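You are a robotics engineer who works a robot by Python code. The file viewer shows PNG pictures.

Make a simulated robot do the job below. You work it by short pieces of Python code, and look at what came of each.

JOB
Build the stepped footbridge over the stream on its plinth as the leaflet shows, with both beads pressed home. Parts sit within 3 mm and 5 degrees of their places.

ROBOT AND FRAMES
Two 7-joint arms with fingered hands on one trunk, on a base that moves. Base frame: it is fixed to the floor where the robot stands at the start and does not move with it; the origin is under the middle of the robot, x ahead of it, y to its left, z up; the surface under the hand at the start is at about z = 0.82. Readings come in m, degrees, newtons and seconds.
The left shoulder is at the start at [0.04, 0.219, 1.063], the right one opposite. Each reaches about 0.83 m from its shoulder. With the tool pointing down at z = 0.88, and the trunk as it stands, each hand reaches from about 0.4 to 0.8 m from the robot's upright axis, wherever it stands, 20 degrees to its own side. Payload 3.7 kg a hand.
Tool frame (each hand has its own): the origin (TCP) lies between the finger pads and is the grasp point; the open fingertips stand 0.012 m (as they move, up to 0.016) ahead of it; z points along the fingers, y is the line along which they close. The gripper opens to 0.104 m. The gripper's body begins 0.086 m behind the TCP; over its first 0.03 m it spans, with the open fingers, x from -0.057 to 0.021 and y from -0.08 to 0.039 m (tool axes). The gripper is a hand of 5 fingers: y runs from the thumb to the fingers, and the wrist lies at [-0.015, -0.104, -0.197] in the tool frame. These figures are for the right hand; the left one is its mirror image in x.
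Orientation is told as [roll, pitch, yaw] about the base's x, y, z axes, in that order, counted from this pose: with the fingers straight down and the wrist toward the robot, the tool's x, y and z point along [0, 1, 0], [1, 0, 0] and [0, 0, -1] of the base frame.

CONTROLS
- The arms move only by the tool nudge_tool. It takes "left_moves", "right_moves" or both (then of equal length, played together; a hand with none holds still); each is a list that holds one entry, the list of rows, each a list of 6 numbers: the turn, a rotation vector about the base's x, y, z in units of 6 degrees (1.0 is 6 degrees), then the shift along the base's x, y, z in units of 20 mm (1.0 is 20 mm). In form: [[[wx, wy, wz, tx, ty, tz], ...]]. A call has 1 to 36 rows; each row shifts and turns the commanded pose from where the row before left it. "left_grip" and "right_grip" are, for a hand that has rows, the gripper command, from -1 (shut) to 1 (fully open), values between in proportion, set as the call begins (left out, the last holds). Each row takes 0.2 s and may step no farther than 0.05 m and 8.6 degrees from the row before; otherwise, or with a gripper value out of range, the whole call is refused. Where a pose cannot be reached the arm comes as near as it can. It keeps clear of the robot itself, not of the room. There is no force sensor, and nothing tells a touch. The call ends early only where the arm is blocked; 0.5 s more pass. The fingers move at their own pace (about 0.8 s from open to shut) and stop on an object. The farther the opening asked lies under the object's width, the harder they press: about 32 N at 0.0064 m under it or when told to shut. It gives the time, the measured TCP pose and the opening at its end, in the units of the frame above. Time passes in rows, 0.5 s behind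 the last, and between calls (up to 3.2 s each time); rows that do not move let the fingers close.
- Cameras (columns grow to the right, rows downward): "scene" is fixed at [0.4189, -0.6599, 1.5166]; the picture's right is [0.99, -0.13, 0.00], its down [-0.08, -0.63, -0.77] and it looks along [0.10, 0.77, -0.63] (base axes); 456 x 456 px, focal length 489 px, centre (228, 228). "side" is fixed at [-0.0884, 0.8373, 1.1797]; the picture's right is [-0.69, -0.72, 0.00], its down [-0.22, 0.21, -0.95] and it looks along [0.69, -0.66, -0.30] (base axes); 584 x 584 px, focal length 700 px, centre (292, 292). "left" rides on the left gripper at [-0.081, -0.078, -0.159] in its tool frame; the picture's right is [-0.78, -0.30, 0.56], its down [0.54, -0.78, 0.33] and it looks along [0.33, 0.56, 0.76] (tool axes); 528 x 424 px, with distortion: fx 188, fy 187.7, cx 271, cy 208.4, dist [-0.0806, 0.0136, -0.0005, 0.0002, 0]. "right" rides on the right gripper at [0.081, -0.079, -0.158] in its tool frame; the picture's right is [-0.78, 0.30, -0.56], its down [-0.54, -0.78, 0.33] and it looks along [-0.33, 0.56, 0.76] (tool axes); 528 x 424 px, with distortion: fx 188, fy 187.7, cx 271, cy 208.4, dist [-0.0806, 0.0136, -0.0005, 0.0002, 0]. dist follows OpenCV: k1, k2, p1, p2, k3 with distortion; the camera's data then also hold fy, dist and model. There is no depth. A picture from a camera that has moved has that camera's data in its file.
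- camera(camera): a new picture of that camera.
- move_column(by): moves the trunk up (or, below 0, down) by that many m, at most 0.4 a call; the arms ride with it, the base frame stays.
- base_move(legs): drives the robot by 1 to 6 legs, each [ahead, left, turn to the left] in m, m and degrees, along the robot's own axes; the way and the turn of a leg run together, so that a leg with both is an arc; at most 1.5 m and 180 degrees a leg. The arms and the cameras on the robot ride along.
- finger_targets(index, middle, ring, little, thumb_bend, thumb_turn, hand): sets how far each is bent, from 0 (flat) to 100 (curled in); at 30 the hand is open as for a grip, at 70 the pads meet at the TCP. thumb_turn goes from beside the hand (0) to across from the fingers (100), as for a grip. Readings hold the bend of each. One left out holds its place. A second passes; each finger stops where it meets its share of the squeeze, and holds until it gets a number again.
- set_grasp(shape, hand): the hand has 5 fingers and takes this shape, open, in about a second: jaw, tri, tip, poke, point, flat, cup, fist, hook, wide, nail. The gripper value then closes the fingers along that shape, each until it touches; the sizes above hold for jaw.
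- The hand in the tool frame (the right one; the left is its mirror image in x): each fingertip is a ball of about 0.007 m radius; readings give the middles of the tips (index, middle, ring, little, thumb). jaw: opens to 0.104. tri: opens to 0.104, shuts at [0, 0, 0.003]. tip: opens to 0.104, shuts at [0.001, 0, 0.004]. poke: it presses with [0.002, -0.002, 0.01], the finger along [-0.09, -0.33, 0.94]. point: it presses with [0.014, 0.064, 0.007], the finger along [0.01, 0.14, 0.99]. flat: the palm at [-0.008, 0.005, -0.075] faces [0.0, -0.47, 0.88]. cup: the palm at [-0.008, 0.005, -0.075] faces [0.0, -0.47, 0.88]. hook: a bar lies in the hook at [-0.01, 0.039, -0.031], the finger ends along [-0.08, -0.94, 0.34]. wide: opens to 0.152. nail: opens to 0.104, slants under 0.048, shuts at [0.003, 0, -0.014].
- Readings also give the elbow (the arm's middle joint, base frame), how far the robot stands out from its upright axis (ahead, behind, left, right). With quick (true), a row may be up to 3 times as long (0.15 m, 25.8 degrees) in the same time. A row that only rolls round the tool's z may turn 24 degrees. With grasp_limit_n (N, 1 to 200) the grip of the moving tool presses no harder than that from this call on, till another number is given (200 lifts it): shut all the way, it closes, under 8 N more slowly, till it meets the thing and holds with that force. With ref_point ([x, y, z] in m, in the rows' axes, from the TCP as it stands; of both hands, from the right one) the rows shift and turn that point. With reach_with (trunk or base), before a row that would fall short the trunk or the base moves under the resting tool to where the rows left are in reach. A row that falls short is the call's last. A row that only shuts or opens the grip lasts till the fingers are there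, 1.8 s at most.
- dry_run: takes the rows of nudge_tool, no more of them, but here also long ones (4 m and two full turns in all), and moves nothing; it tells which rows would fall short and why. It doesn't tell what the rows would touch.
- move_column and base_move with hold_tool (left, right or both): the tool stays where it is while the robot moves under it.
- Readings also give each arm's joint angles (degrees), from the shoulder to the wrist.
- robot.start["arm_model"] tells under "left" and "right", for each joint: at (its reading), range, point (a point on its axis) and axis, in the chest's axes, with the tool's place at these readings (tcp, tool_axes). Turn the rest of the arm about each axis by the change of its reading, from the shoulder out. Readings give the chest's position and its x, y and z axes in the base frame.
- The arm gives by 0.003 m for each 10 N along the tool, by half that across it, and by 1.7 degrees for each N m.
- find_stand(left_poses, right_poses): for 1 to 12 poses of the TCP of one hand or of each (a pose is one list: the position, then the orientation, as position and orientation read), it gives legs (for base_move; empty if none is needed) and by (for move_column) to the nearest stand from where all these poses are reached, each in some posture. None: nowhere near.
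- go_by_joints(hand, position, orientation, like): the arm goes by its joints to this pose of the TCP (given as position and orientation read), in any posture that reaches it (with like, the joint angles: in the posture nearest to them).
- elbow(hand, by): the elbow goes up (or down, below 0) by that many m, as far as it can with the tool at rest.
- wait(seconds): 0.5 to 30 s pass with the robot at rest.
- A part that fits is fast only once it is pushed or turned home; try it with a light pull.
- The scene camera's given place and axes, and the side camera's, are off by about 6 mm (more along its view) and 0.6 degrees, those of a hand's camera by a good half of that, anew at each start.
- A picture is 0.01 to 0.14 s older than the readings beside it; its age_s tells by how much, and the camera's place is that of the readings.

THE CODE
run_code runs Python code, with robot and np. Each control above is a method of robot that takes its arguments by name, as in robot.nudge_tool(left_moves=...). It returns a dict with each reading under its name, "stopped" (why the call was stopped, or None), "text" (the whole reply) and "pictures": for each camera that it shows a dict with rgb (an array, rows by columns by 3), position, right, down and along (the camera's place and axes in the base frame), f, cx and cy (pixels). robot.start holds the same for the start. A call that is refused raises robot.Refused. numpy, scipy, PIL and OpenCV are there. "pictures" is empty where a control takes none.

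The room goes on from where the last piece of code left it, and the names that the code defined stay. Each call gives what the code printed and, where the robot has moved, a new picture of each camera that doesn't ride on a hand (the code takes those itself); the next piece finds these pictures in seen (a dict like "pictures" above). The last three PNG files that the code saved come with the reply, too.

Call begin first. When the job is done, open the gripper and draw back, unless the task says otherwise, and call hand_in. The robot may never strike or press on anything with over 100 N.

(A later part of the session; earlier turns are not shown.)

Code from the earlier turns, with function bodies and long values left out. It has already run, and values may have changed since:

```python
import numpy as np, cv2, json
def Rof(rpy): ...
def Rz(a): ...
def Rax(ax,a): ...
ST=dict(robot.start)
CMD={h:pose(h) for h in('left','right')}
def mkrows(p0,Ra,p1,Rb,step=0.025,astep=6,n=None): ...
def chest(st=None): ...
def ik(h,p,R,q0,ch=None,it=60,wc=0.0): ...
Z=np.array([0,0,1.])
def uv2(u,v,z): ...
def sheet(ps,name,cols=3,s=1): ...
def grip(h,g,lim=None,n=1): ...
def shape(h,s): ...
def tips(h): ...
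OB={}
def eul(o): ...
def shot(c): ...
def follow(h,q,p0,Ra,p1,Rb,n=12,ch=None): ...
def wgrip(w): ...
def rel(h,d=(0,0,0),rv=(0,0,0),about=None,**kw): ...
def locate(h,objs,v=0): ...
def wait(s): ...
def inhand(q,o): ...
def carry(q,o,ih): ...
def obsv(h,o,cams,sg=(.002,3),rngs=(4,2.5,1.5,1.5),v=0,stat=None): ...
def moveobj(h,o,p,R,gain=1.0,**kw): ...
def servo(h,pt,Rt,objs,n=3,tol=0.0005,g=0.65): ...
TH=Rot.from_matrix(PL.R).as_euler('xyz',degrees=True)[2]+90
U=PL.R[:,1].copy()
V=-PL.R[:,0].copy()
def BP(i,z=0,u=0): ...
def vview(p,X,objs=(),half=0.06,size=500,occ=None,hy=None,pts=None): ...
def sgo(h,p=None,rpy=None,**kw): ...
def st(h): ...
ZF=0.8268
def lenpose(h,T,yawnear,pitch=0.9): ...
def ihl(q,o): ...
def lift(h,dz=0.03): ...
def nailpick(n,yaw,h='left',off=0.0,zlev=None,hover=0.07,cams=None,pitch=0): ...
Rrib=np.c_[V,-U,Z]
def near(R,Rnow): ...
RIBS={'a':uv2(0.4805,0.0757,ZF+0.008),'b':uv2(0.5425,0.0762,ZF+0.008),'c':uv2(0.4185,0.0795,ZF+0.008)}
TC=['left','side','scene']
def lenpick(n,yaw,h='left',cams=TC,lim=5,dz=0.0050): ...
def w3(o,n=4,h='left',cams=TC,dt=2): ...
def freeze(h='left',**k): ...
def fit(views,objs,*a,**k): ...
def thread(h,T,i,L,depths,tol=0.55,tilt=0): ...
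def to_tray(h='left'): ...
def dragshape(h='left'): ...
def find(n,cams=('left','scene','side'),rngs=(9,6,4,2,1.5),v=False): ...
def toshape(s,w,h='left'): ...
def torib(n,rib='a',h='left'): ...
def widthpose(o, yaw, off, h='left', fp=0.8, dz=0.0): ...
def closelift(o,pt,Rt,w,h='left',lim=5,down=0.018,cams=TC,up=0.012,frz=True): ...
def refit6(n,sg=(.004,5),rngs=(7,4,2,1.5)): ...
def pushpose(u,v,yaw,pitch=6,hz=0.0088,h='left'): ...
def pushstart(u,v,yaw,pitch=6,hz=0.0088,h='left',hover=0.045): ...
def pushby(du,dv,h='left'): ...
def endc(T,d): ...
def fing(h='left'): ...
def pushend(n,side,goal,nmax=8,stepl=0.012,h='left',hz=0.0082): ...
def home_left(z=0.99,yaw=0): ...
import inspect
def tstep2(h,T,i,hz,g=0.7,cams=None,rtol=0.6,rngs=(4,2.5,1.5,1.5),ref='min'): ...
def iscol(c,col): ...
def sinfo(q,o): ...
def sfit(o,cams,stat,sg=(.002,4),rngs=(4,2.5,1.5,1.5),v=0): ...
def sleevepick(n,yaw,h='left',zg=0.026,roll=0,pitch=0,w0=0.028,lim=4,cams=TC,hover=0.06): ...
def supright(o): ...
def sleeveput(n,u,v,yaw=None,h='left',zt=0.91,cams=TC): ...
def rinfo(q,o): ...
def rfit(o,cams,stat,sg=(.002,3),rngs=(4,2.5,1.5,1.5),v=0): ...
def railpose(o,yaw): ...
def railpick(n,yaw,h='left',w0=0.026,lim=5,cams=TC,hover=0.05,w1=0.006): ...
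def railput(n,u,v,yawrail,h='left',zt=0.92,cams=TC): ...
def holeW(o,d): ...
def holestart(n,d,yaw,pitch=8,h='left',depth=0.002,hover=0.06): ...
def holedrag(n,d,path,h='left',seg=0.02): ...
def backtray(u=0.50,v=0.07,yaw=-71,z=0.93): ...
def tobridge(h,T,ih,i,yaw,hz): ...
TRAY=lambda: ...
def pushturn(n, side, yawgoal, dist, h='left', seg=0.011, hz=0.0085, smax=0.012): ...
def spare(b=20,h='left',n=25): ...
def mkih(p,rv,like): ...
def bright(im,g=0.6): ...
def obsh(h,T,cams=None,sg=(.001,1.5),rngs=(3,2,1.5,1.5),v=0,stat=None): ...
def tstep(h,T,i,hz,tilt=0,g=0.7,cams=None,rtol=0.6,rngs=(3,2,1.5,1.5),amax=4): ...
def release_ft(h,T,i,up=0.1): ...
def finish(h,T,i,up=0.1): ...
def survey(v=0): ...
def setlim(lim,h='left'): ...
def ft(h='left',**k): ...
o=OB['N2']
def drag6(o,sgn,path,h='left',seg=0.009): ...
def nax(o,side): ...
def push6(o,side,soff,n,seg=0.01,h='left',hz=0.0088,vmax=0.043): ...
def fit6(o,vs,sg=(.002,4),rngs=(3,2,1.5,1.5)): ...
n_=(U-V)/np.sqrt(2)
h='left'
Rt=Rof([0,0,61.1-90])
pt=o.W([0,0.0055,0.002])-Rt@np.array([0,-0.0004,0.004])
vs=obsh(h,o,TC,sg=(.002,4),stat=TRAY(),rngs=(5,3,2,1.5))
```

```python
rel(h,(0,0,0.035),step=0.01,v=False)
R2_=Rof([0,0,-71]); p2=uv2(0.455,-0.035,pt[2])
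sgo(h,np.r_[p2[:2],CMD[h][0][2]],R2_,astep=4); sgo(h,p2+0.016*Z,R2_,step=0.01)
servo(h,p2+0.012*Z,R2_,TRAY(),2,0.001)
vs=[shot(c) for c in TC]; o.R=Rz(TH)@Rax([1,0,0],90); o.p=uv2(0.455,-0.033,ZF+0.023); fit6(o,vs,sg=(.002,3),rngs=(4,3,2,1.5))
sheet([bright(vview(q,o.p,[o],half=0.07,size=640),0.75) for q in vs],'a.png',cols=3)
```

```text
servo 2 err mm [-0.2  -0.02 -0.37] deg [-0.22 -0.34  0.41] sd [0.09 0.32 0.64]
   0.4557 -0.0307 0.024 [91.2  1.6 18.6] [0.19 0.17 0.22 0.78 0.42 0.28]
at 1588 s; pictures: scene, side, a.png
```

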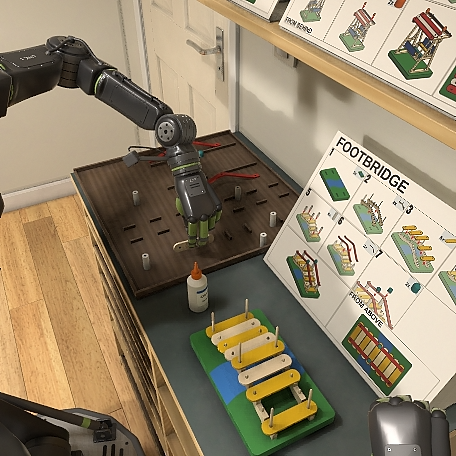

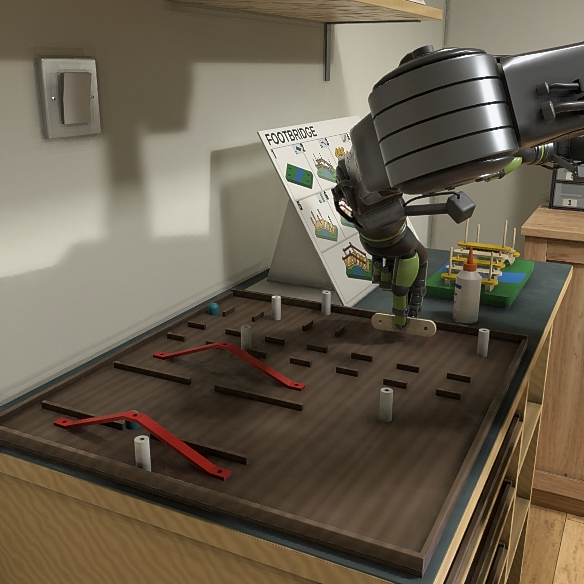

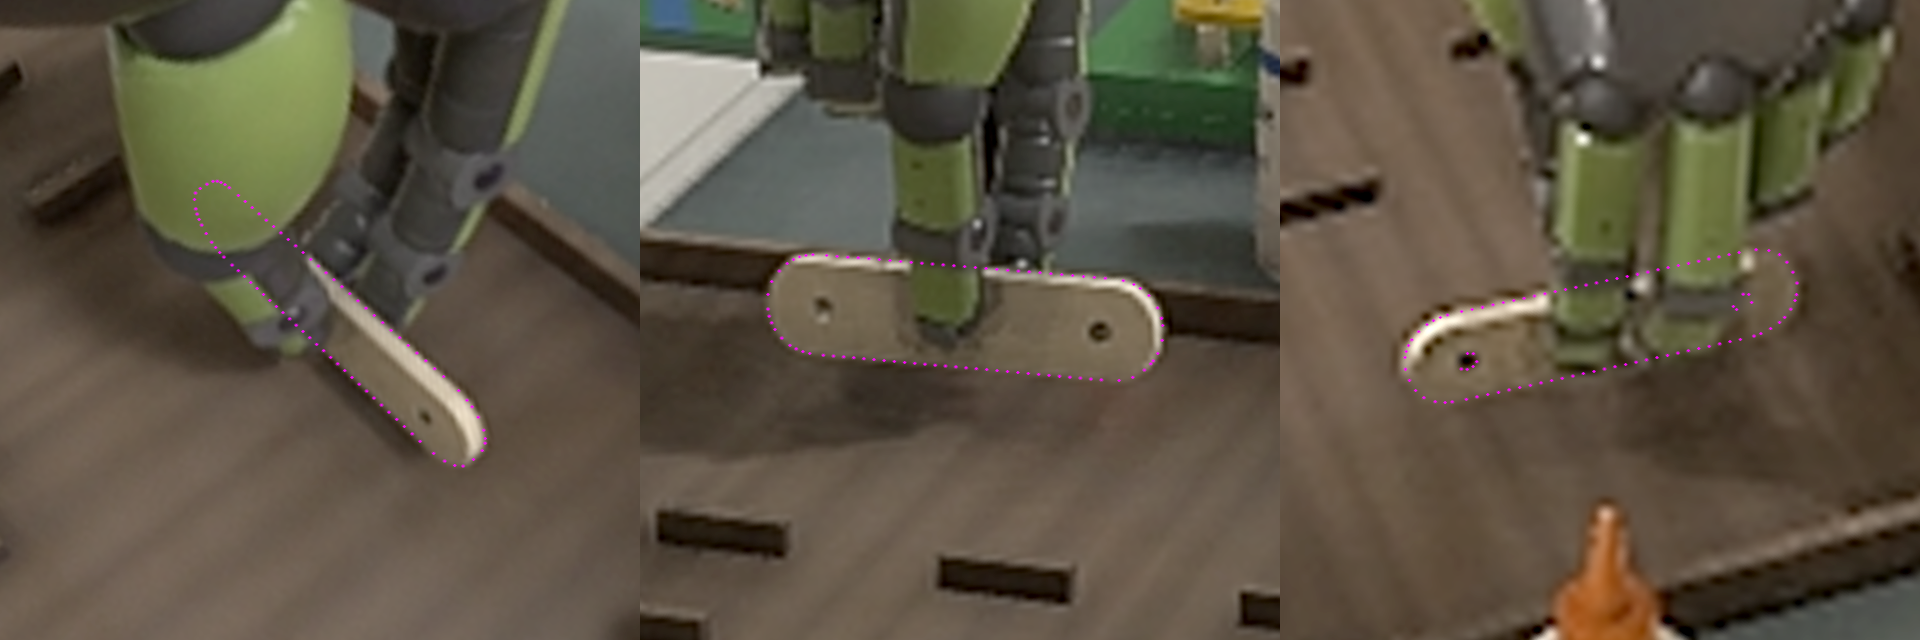

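```python
rel(h,(0,0,-(o.p[2]-ZF-0.011)),step=0.004,v=False)
grip(h,wgrip(0.024),lim=200); rel(h,0.028*V,step=0.003,v=False); grip(h,wgrip(0.04)); lift(h,0.05)
o.R=Rz(TH); o.p=uv2(0.4557,-0.019,ZF); o.gone=False; o.tilted=False; vs=find('N2',v=True)
sheet([vview(q,o.p,[o],half=0.07,size=640) for q in vs],'a.png',cols=3)
```

```text
N2 uv 0.4559 -0.0196 [-0.  -0.  17.4]
at 1596 s; pictures: scene, side, a.png
```

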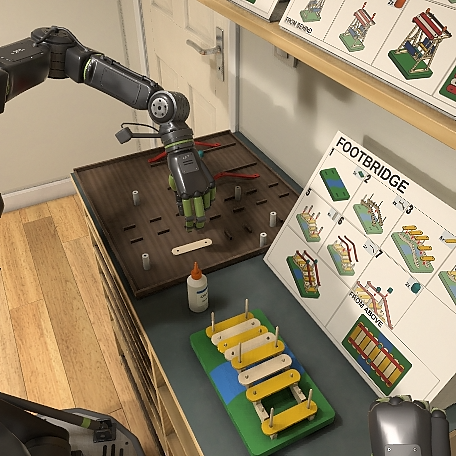

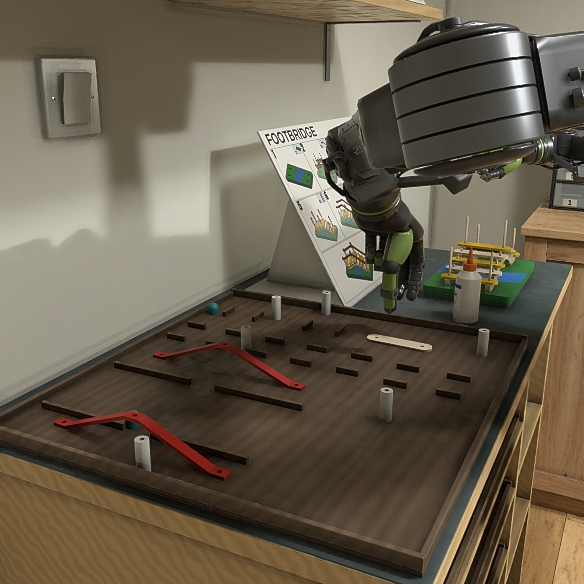

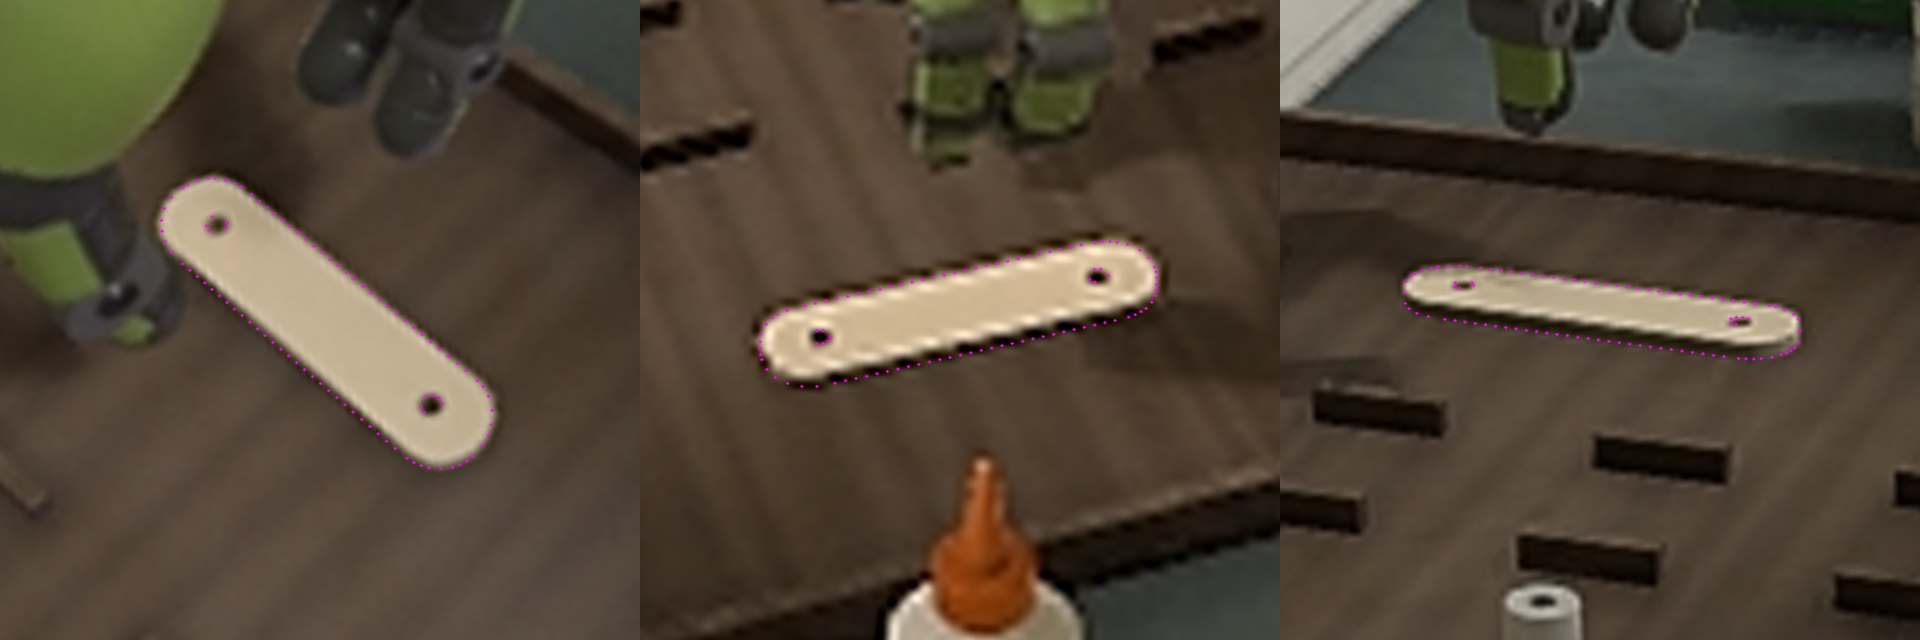

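```python
toshape('nail',0.032)
vs=nailpick('N2',-73)
assert o.p[2]-ZF>0.008
vs=torib('N2','a'); st('left')
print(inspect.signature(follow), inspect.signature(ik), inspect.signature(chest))
print([ (j['range']) for j in robot.start['arm_model']['left']['joints']] if 'joints' in robot.start['arm_model']['left'] else robot.start['arm_model']['left'])
sheet([vview(q,o.p,[o],half=0.07,size=640) for q in vs],'a.png',cols=3)
```

```text
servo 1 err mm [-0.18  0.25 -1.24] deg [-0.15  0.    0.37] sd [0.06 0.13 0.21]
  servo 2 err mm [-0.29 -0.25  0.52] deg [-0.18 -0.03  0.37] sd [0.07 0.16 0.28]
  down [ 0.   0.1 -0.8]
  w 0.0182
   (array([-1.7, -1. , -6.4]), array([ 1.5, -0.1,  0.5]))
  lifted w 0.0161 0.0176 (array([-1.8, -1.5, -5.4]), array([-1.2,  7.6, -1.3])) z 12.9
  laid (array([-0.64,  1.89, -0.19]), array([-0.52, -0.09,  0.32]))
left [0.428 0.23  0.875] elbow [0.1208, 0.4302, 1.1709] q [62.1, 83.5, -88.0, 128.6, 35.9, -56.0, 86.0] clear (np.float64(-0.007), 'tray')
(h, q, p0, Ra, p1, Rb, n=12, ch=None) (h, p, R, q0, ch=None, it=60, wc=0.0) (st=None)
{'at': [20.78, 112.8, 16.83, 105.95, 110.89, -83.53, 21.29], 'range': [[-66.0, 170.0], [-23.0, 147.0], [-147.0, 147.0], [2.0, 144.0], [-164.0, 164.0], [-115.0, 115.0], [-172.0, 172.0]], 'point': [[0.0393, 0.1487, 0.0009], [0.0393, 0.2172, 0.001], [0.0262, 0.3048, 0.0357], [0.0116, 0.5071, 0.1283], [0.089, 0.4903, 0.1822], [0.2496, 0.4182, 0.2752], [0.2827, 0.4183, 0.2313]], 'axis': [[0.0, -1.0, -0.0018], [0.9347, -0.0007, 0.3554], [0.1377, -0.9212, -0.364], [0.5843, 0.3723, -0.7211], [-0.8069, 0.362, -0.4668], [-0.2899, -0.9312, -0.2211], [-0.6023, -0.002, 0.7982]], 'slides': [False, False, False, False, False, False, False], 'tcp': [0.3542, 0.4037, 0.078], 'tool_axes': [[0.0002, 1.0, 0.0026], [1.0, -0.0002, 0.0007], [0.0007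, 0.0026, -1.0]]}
at 1619 s; pictures: scene, side, a.png
```

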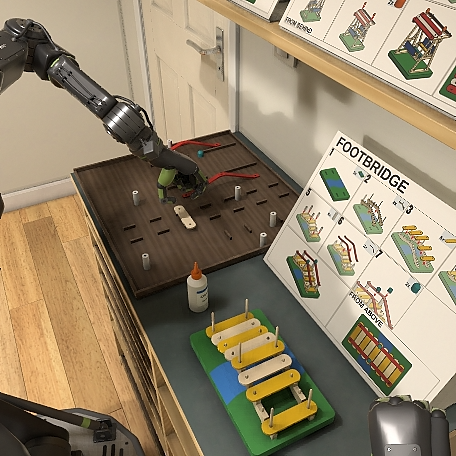

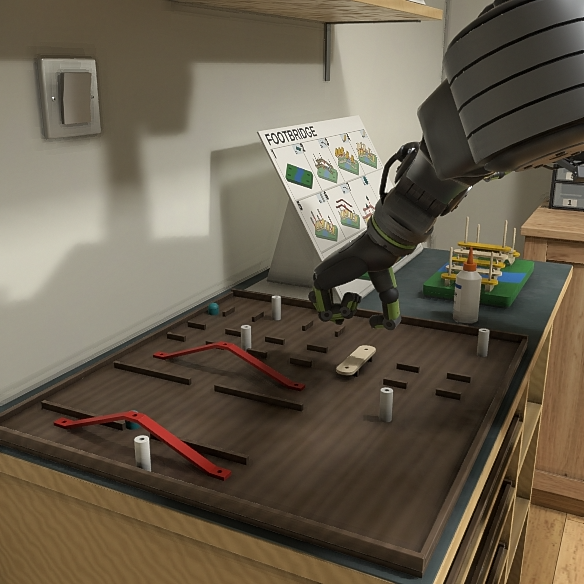

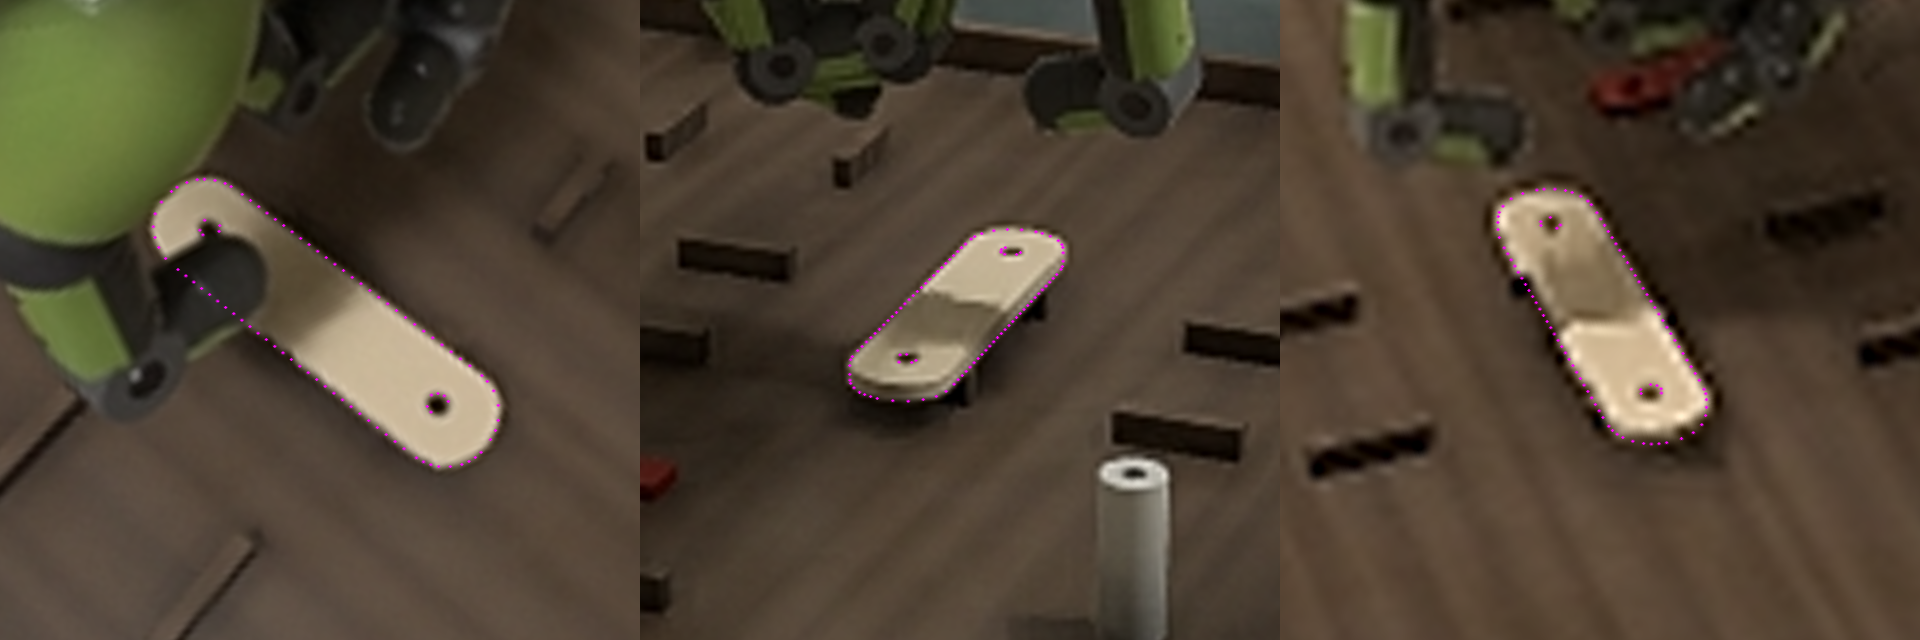

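```python
lift('left',0.03); sgo('left',uv2(0.48,0.076,0.91),(0,0,-71),astep=5)
refit6('N2',sg=(.002,2)); shape('left','jaw')
vs=lenpick('N2',-71,dz=0.0048); freeze(); vs=w3(o,1,dt=0.5); o.ih=inhand(vs[0],o)
def drypath(h,poses):
    p0,Ra=CMD[h]; rows=[]
    for p,R in poses:
        rows+=mkrows(p0,Ra,np.array(p,float),R,0.06,15); p0,Ra=np.array(p,float),R
    return robot.dry_run(**{h+'_moves':[rows]})['text'].split('\n')[0]
p,R=CMD['left']; Rb=Rof([0,0,TH]); pb=BP(-3,0.025)
print(drypath('left',[(np.r_[p[:2],0.99],R),(np.r_[pb[:2],0.99],Rb),(pb,Rb),(pb-0.008*V,Rb)]))
sheet([vview(q,o.p,[o],half=0.07,size=640) for q in vs],'a.png',cols=3)
```

```text
N2 uvz 0.4785 0.0749 0.0078 [ -0.8   0.  109.5]
  servo 1 err mm [-0.12  0.31 -0.99] deg [-0.07 -0.16 -0.1 ] sd [0.04 0.06 0.1 ]
  servo 2 err mm [ 0.01 -1.31  0.26] deg [ 0.01 -0.06 -0.11] sd [0.04 0.04 0.09]
  w 0.0941 [[-7.5, 50.8, 5.3], [8.4, 52.6, 5.2], [-0.4, -48.5, 3.9]]
   (array([4. , 2.1, 5.3]), array([  2.8, -13.2,  -3.5]))
  lifted 0.0928 (array([4.2, 1.4, 3.5]), array([ 2. , -2.8, -3.3])) z 17.5
(array([4.6, 1.3, 3.5]), array([ 2.1, -3.3, -3.7])) 0.0811 [[-8.9, 47.0, 6.6], [9.2, 52.1, 4.5], [-0.4, -48.5, 3.9]]
every row is in reach
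at 1639 s; pictures: scene, side, a.png
```

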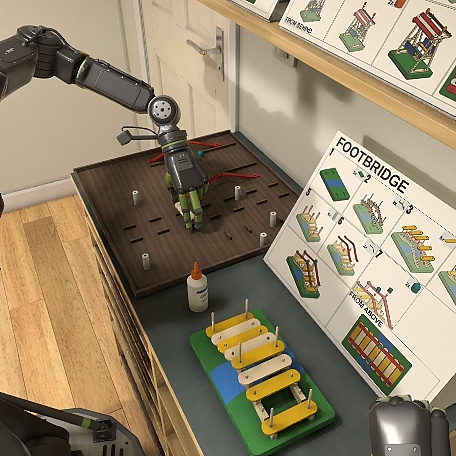

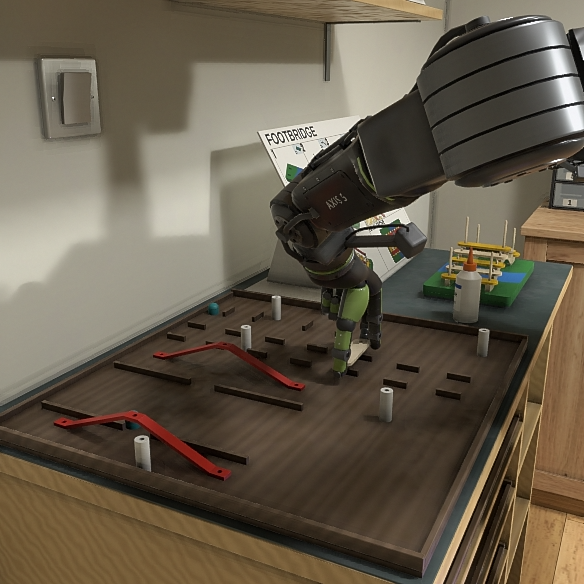

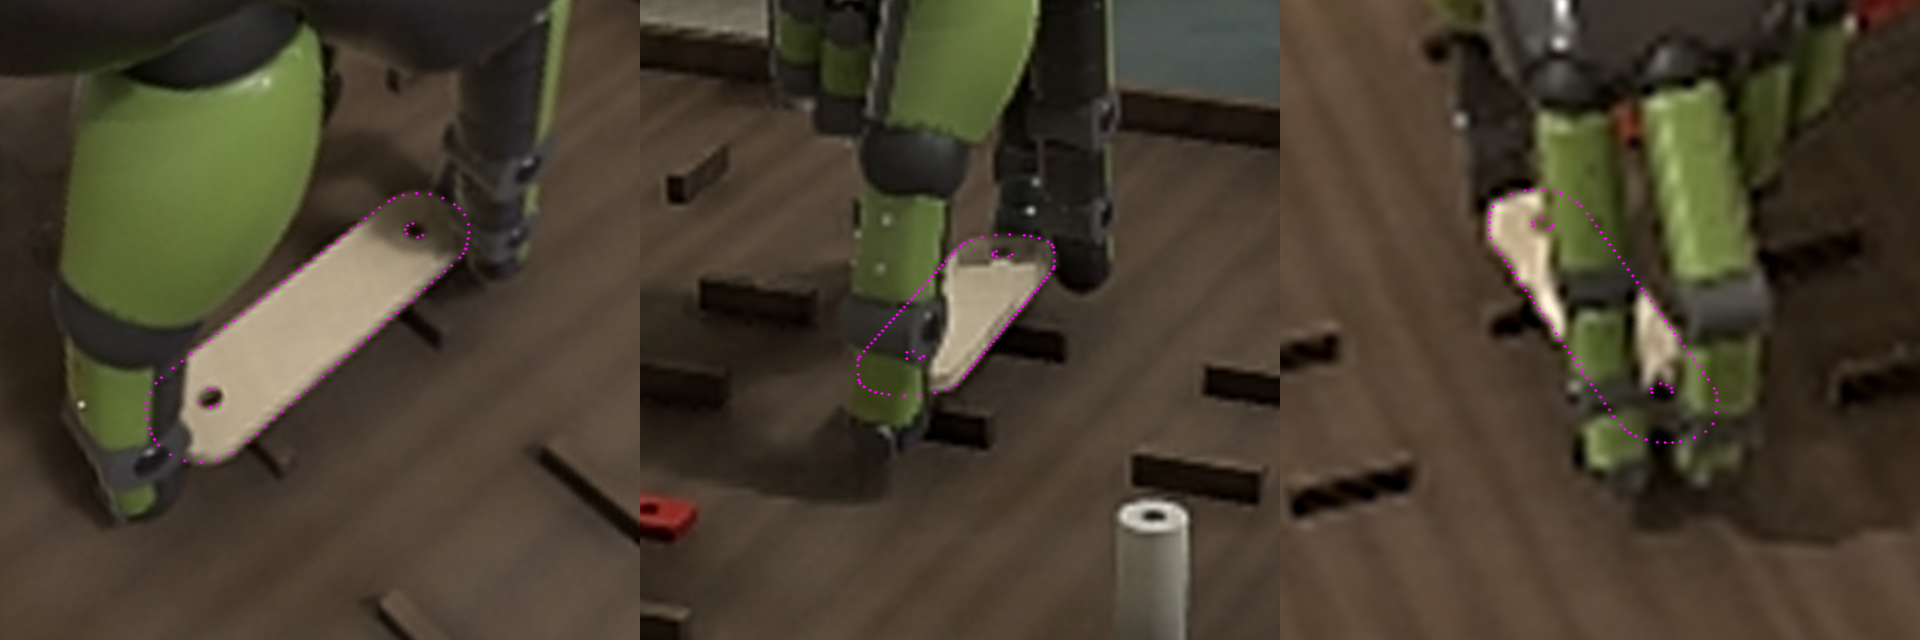

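```python
def relay(n,rib):
    o=OB[n]; vs=obsh('left',o,TC,stat=TRAY()); RR=near(Rrib,o.R)
    moveobj('left',o,RIBS[rib]+0.003*Z,RR,step=0.006); vs=obsh('left',o,TC,stat=TRAY()); rel('left',RIBS[rib]-0.0003*Z-o.p,v=False)
    grip('left',1,lim=200); lift('left',0.04); o.p=RIBS[rib].copy(); o.R=RR; refit6(n,sg=(.002,2)); o.gone=False; shape('left','jaw')
def lenpick(n,yaw,h='left',cams=TC,lim=5,dz=0.0050):
    o=OB[n]; shape(h,'tri'); grip(h,1,lim=200)
    pt,Rt=lenpose(h,o,yaw,pitch=1.0); pt=pt+(dz-0.010)*Z+0.0005*Rt[:,1]
    sgo(h,pt+0.04*Z,Rt); sgo(h,pt+0.016*Z,Rt,step=0.012); servo(h,pt+0.016*Z,Rt,TRAY(),1,0.001); rel(h,(0,0,-0.016),step=0.008,v=False); servo(h,pt,Rt,TRAY(),6,0.00045)
    grip(h,wgrip(0.094)); print('  pre',(tips(h)[[0,1,4]]*1000).round(1).tolist()); grip(h,wgrip(0.078),lim=lim); wait(1); o.gone=True; print('  w',ST[h+'_gripper_width'],(tips(h)[[0,1,4]]*1000).round(1).tolist())
    vs=obsv(h,o,cams,stat=TRAY(),sg=(.003,5)); ih=inhand(vs[0],o); print('  ',ihl(vs[0],o))
    rel(h,(0,0,0.008),step=0.004,v=False); carry(locate(h,TRAY()),o,ih)
    vs=obsv(h,o,cams,stat=TRAY(),sg=(.003,8),rngs=(7,4,2,1.5)); print('  lifted',ST[h+'_gripper_width'],ihl(vs[0],o),'z',round((o.p[2]-ZF)*1000,1))
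    return vs
relay('N2','a')
vs=lenpick('N2',-71,dz=0.0048); freeze(); vs=w3(o,1,dt=0.5); o.ih=inhand(vs[0],o)
sheet([vview(q,o.p,[o],half=0.07,size=640) for q in vs],'a.png',cols=3)
```

```text
N2 uvz 0.4808 0.0742 0.0079 [ -0.8   0.1 108.8]
  servo 1 err mm [ 0.57  0.31 -1.18] deg [-0.38 -0.4   0.29] sd [0.05 0.06 0.1 ]
  servo 5 err mm [-0.17 -0.12 -0.44] deg [-0.33 -0.26  0.3 ] sd [0.04 0.04 0.09]
  pre [[-8.5, 54.0, 4.2], [8.7, 54.2, 3.8], [0.1, -53.8, 3.1]]
  w 0.0856 [[-7.8, 48.9, 4.1], [8.9, 48.6, 4.5], [0.2, -51.2, 3.1]]
   (array([ 0.4, -0.4,  4.4]), array([ 0.9, -1.7, -1.4]))
  lifted 0.0856 (array([ 0.4, -0.4,  4.4]), array([ 0.9, -2.3, -1.5])) z 16.7
(array([ 0.5, -0.3,  4.3]), array([ 0.9, -2.2, -0.8])) 0.0845 [[-7.8, 48.9, 4.1], [8.1, 48.6, 3.9], [0.9, -50.5, 2.7]]
at 1656 s; pictures: scene, side, a.png
```

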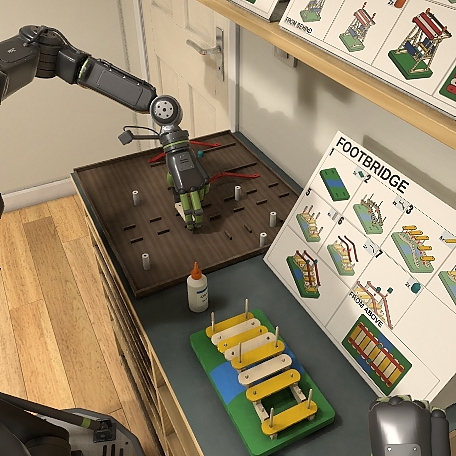

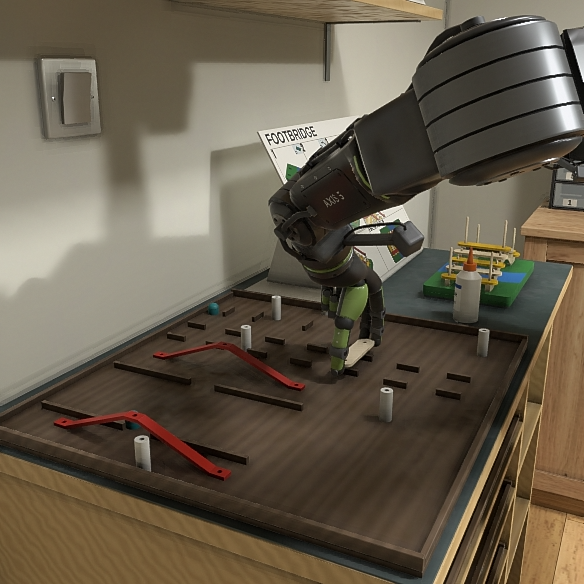

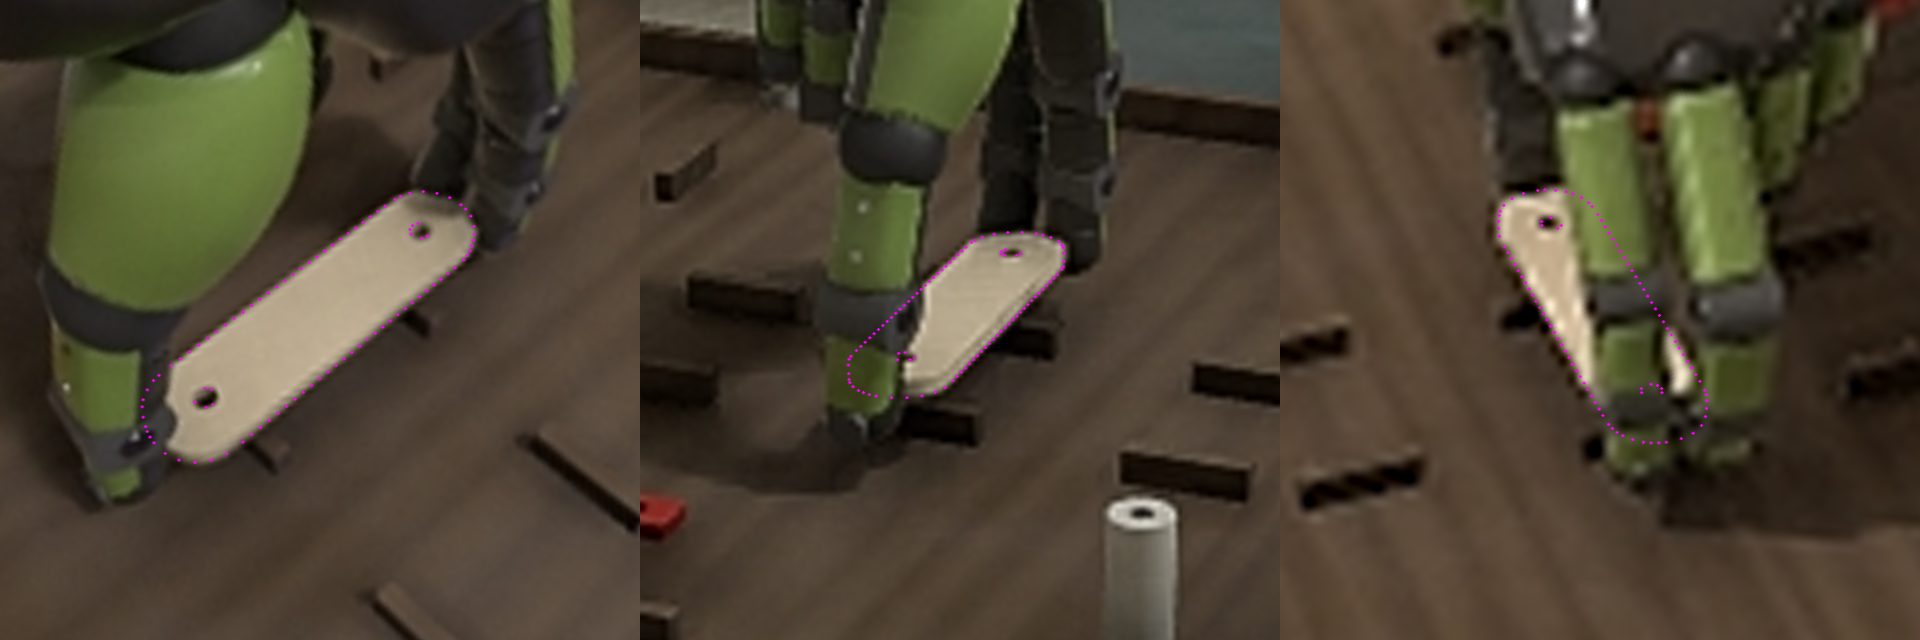

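```python
T=o
vs=tobridge('left',T,T.ih,-3,TH,0.04)
vs,e=tstep('left',T,-3,0.035); vs,e=tstep('left',T,-3,0.02); st('left')
X=BP(-3,0.05,0)
sheet([bright(vview(q,X,[T],half=0.08,size=650),0.75) for q in vs],'a.png',cols=3)
```

```text
(np.float64(0.030480051592635587), 'bridge')
left [ 0.545 -0.276  0.996] elbow [0.3609, -0.0144, 1.1902] q [89.2, -21.4, -88.2, 57.6, 50.9, -97.0, 93.9] clear (np.float64(0.155), 'table')
left [ 0.54  -0.268  0.921] elbow [0.3603, -0.0096, 1.1465] q [80.3, -20.0, -93.4, 58.9, 45.1, -92.5, 98.0] clear (np.float64(0.081), 'table')
 fit 0w:37/58(0.10) 0p:195/252(0.19) 0w:65/149(0.24) 0w:78/128(0.11) 0y:77/83(0.13) 0y:35/47(0.12) 0y:25/51(0.15) 0y:5/17(0.14) 0y:12/85(0.13) 0w:16/36(0.02) 0w:29/46(0.12) 0w:15/47(0.23) 1w:51/84(0.18) 1p:124/208(0.12) 1w:71/134(0.19) 1w:69/152(0.17) 1y:86/87(0.10) 1y:6/7(0.08) 1y:4/5(0.58) 1y:79/82(0.10) 1y:37/48(0.06) 1w:9/9(0.10) 1w:49/49(0.07) 2w:33/56(0.42) 2p:133/269(0.08) 2w:65/146(0.19) 2w:73/127(0.19) 2y:79/83(0.13) 2y:11/54(0.23) 2y:6/46(0.42) 2y:16/83(0.15) 2w:19/38(0.31) 2w:14/43(0.81) 2w:24/45(0.18)
[[-1.1, 2.8, 53.3], [-0.9, 2.2, 53.0]] (array([ 0.5, -0.3,  4.3]), array([ 0.9, -2.2, -0.8])) [0.14 0.15 0.15 0.55 0.25 0.26]
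h35.0 [[0.94, 1.05, 34.89], [1.08, 0.93, 34.67]] tiltU -0.1 free fit [-0.2 -0.3  0.4]
h20.0 [[-0.38, -0.73, 19.68], [-0.25, -0.86, 19.53]] tiltU -0.0 free fit [ 0.  -0.4  0.4]
left [ 0.541 -0.271  0.886] elbow [0.3515, -0.0177, 1.1207] q [75.5, -21.6, -93.5, 54.6, 40.8, -90.3, 97.5] clear (np.float64(0.045), 'table')
at 1668 s; pictures: scene, side, a.png
```

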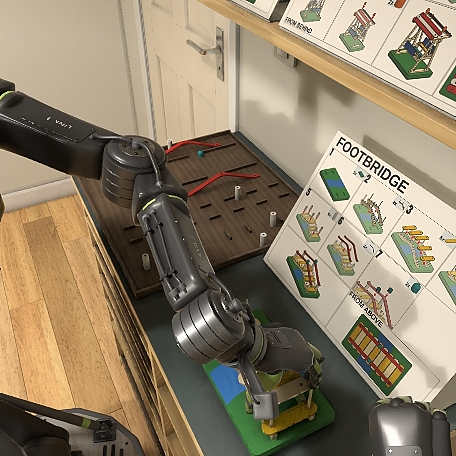

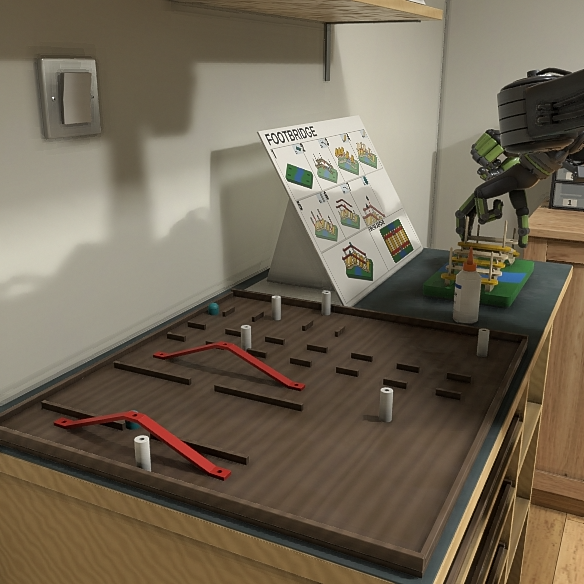

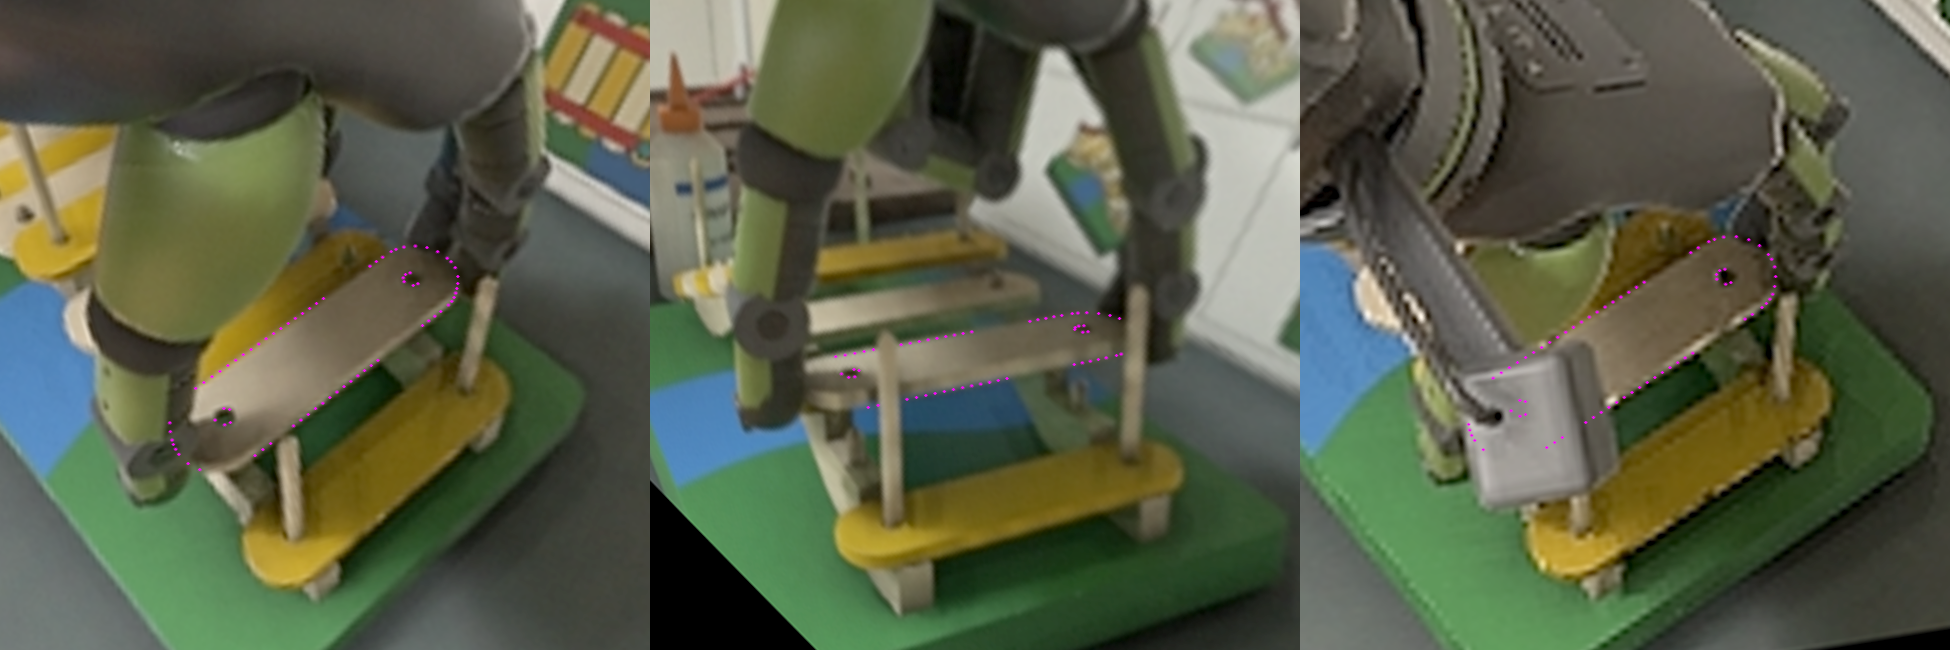

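```python
p,R=CMD['left']; t=drypath('left',[(p-0.02*Z,R),(p-0.02*Z-0.003*V,R)]); print(t); assert 'every row' in t
vs,e=thread('left',T,-3,0.009,(0.001,0.004,0.0068),tol=0.6); st('left')
X=BP(-3,0.035,0)
sheet([bright(vview(q,X,[T],half=0.07,size=650),0.75) for q in vs],'a.png',cols=3)
```

```text
every row is in reach
h15.0 [[0.22, 0.31, 15.07], [0.35, 0.18, 14.85]] tiltU -0.1 free fit [ 0.  -0.3  0.2]
h11.0 [[0.81, 0.64, 11.07], [0.94, 0.47, 10.93]] tiltU -0.0 free fit [-0.  -0.5  0.4]
h11.0 [[0.01, 0.32, 10.69], [0.13, 0.21, 10.46]] tiltU -0.1 free fit [-0.  -0.4  0.3]
h8.0 [[-0.35, 0.36, 8.11], [-0.23, 0.23, 7.94]] tiltU -0.0 free fit [-0.  -0.6  0.5]
h5.0 [[-0.01, 0.07, 5.38], [0.11, -0.09, 5.18]] tiltU -0.1 free fit [-0.1 -0.5  0.4]
h2.2 [[0.48, -0.21, 2.24], [0.6, -0.36, 2.1]] tiltU -0.1 free fit [-0.  -0.4  0.4]
left [ 0.542 -0.271  0.869] elbow [0.3456, -0.0173, 1.1116] q [73.5, -22.1, -94.5, 52.5, 39.5, -88.4, 97.5] clear (np.float64(0.028), 'table')
at 1672 s; pictures: scene, side, a.png
```

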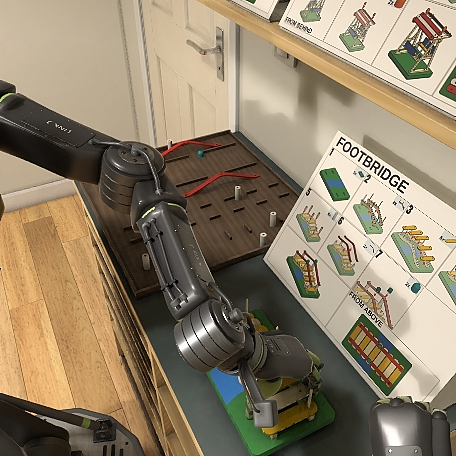

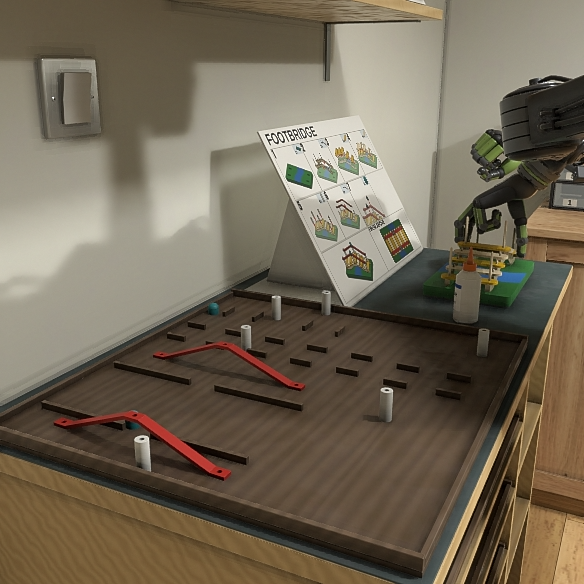

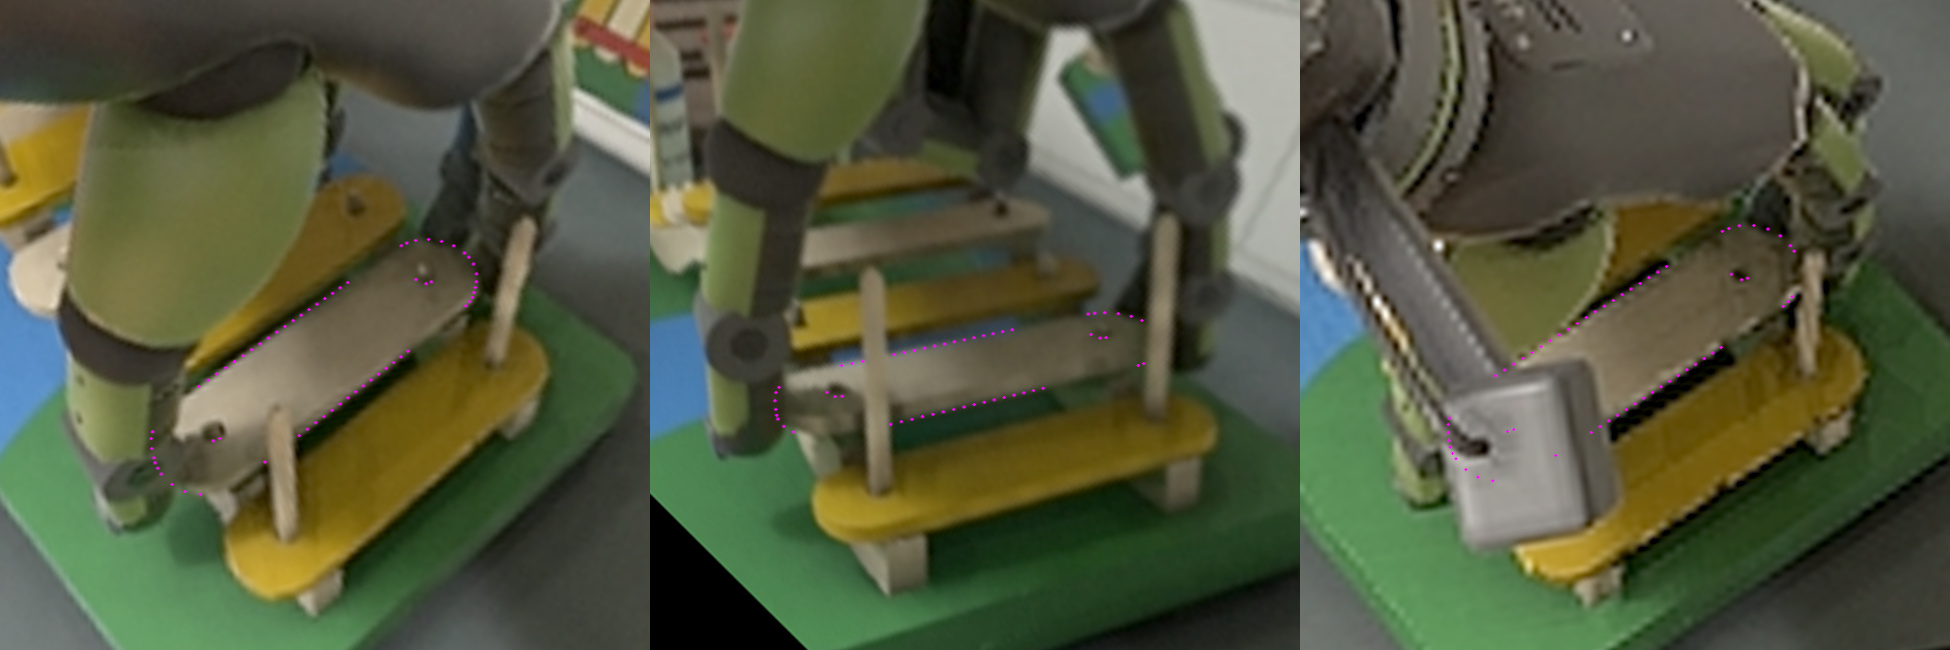

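```python
p,R=CMD['left']; t=drypath('left',[(p+0.05*Z,R),(p+0.11*Z,R)]); print(t); assert 'every row' in t
grip('left',1,lim=200); wait(0.5)
vs=finish('left',T,-3,up=0.11); st('left')
sheet([vview(q,BP(0,0.04),[],half=0.13,size=650) for q in vs[:3]],'a.png',cols=3)
```

```text
every row is in reach
arch [[-32.1, 0.2], [-32.5, 0.2], [-32.6, 0.2]] z -0.04
arch [[31.9, 0.8], [31.4, 0.8], [31.1, 0.6]] z -0.23
-4 [[0.1, 0.1, -0.2], [0.1, -0.6, -0.0]] | -3 [[0.1, -0.6, -0.2], [0.1, -0.4, -0.1]] | -2 [[0.0, -0.7, -0.1], [0.1, -0.6, -0.0]] | -1 [[-0.3, 0.3, -0.3], [-0.2, -0.0, -0.1]] | 0 [[0.6, 0.1, -0.1], [0.8, -0.4, -0.2]] | 1 [[0.3, -0.6, -0.3], [0.4, -0.5, 0.0]] | 2 [[-0.2, -0.0, -0.3], [-0.1, -0.9, -0.2]] | 3 [[-0.2, -0.5, -0.1], [-0.1, 0.3, -0.0]] | 4 [[0.4, 0.1, -0.1], [0.6, -0.3, -0.2]] | 
left [ 0.542 -0.274  0.978] elbow [0.3613, -0.0135, 1.1666] q [84.6, -20.6, -86.2, 59.3, 45.4, -98.4, 94.1] clear (np.float64(0.138), 'table')
at 1677 s; pictures: scene, side, a.png
```

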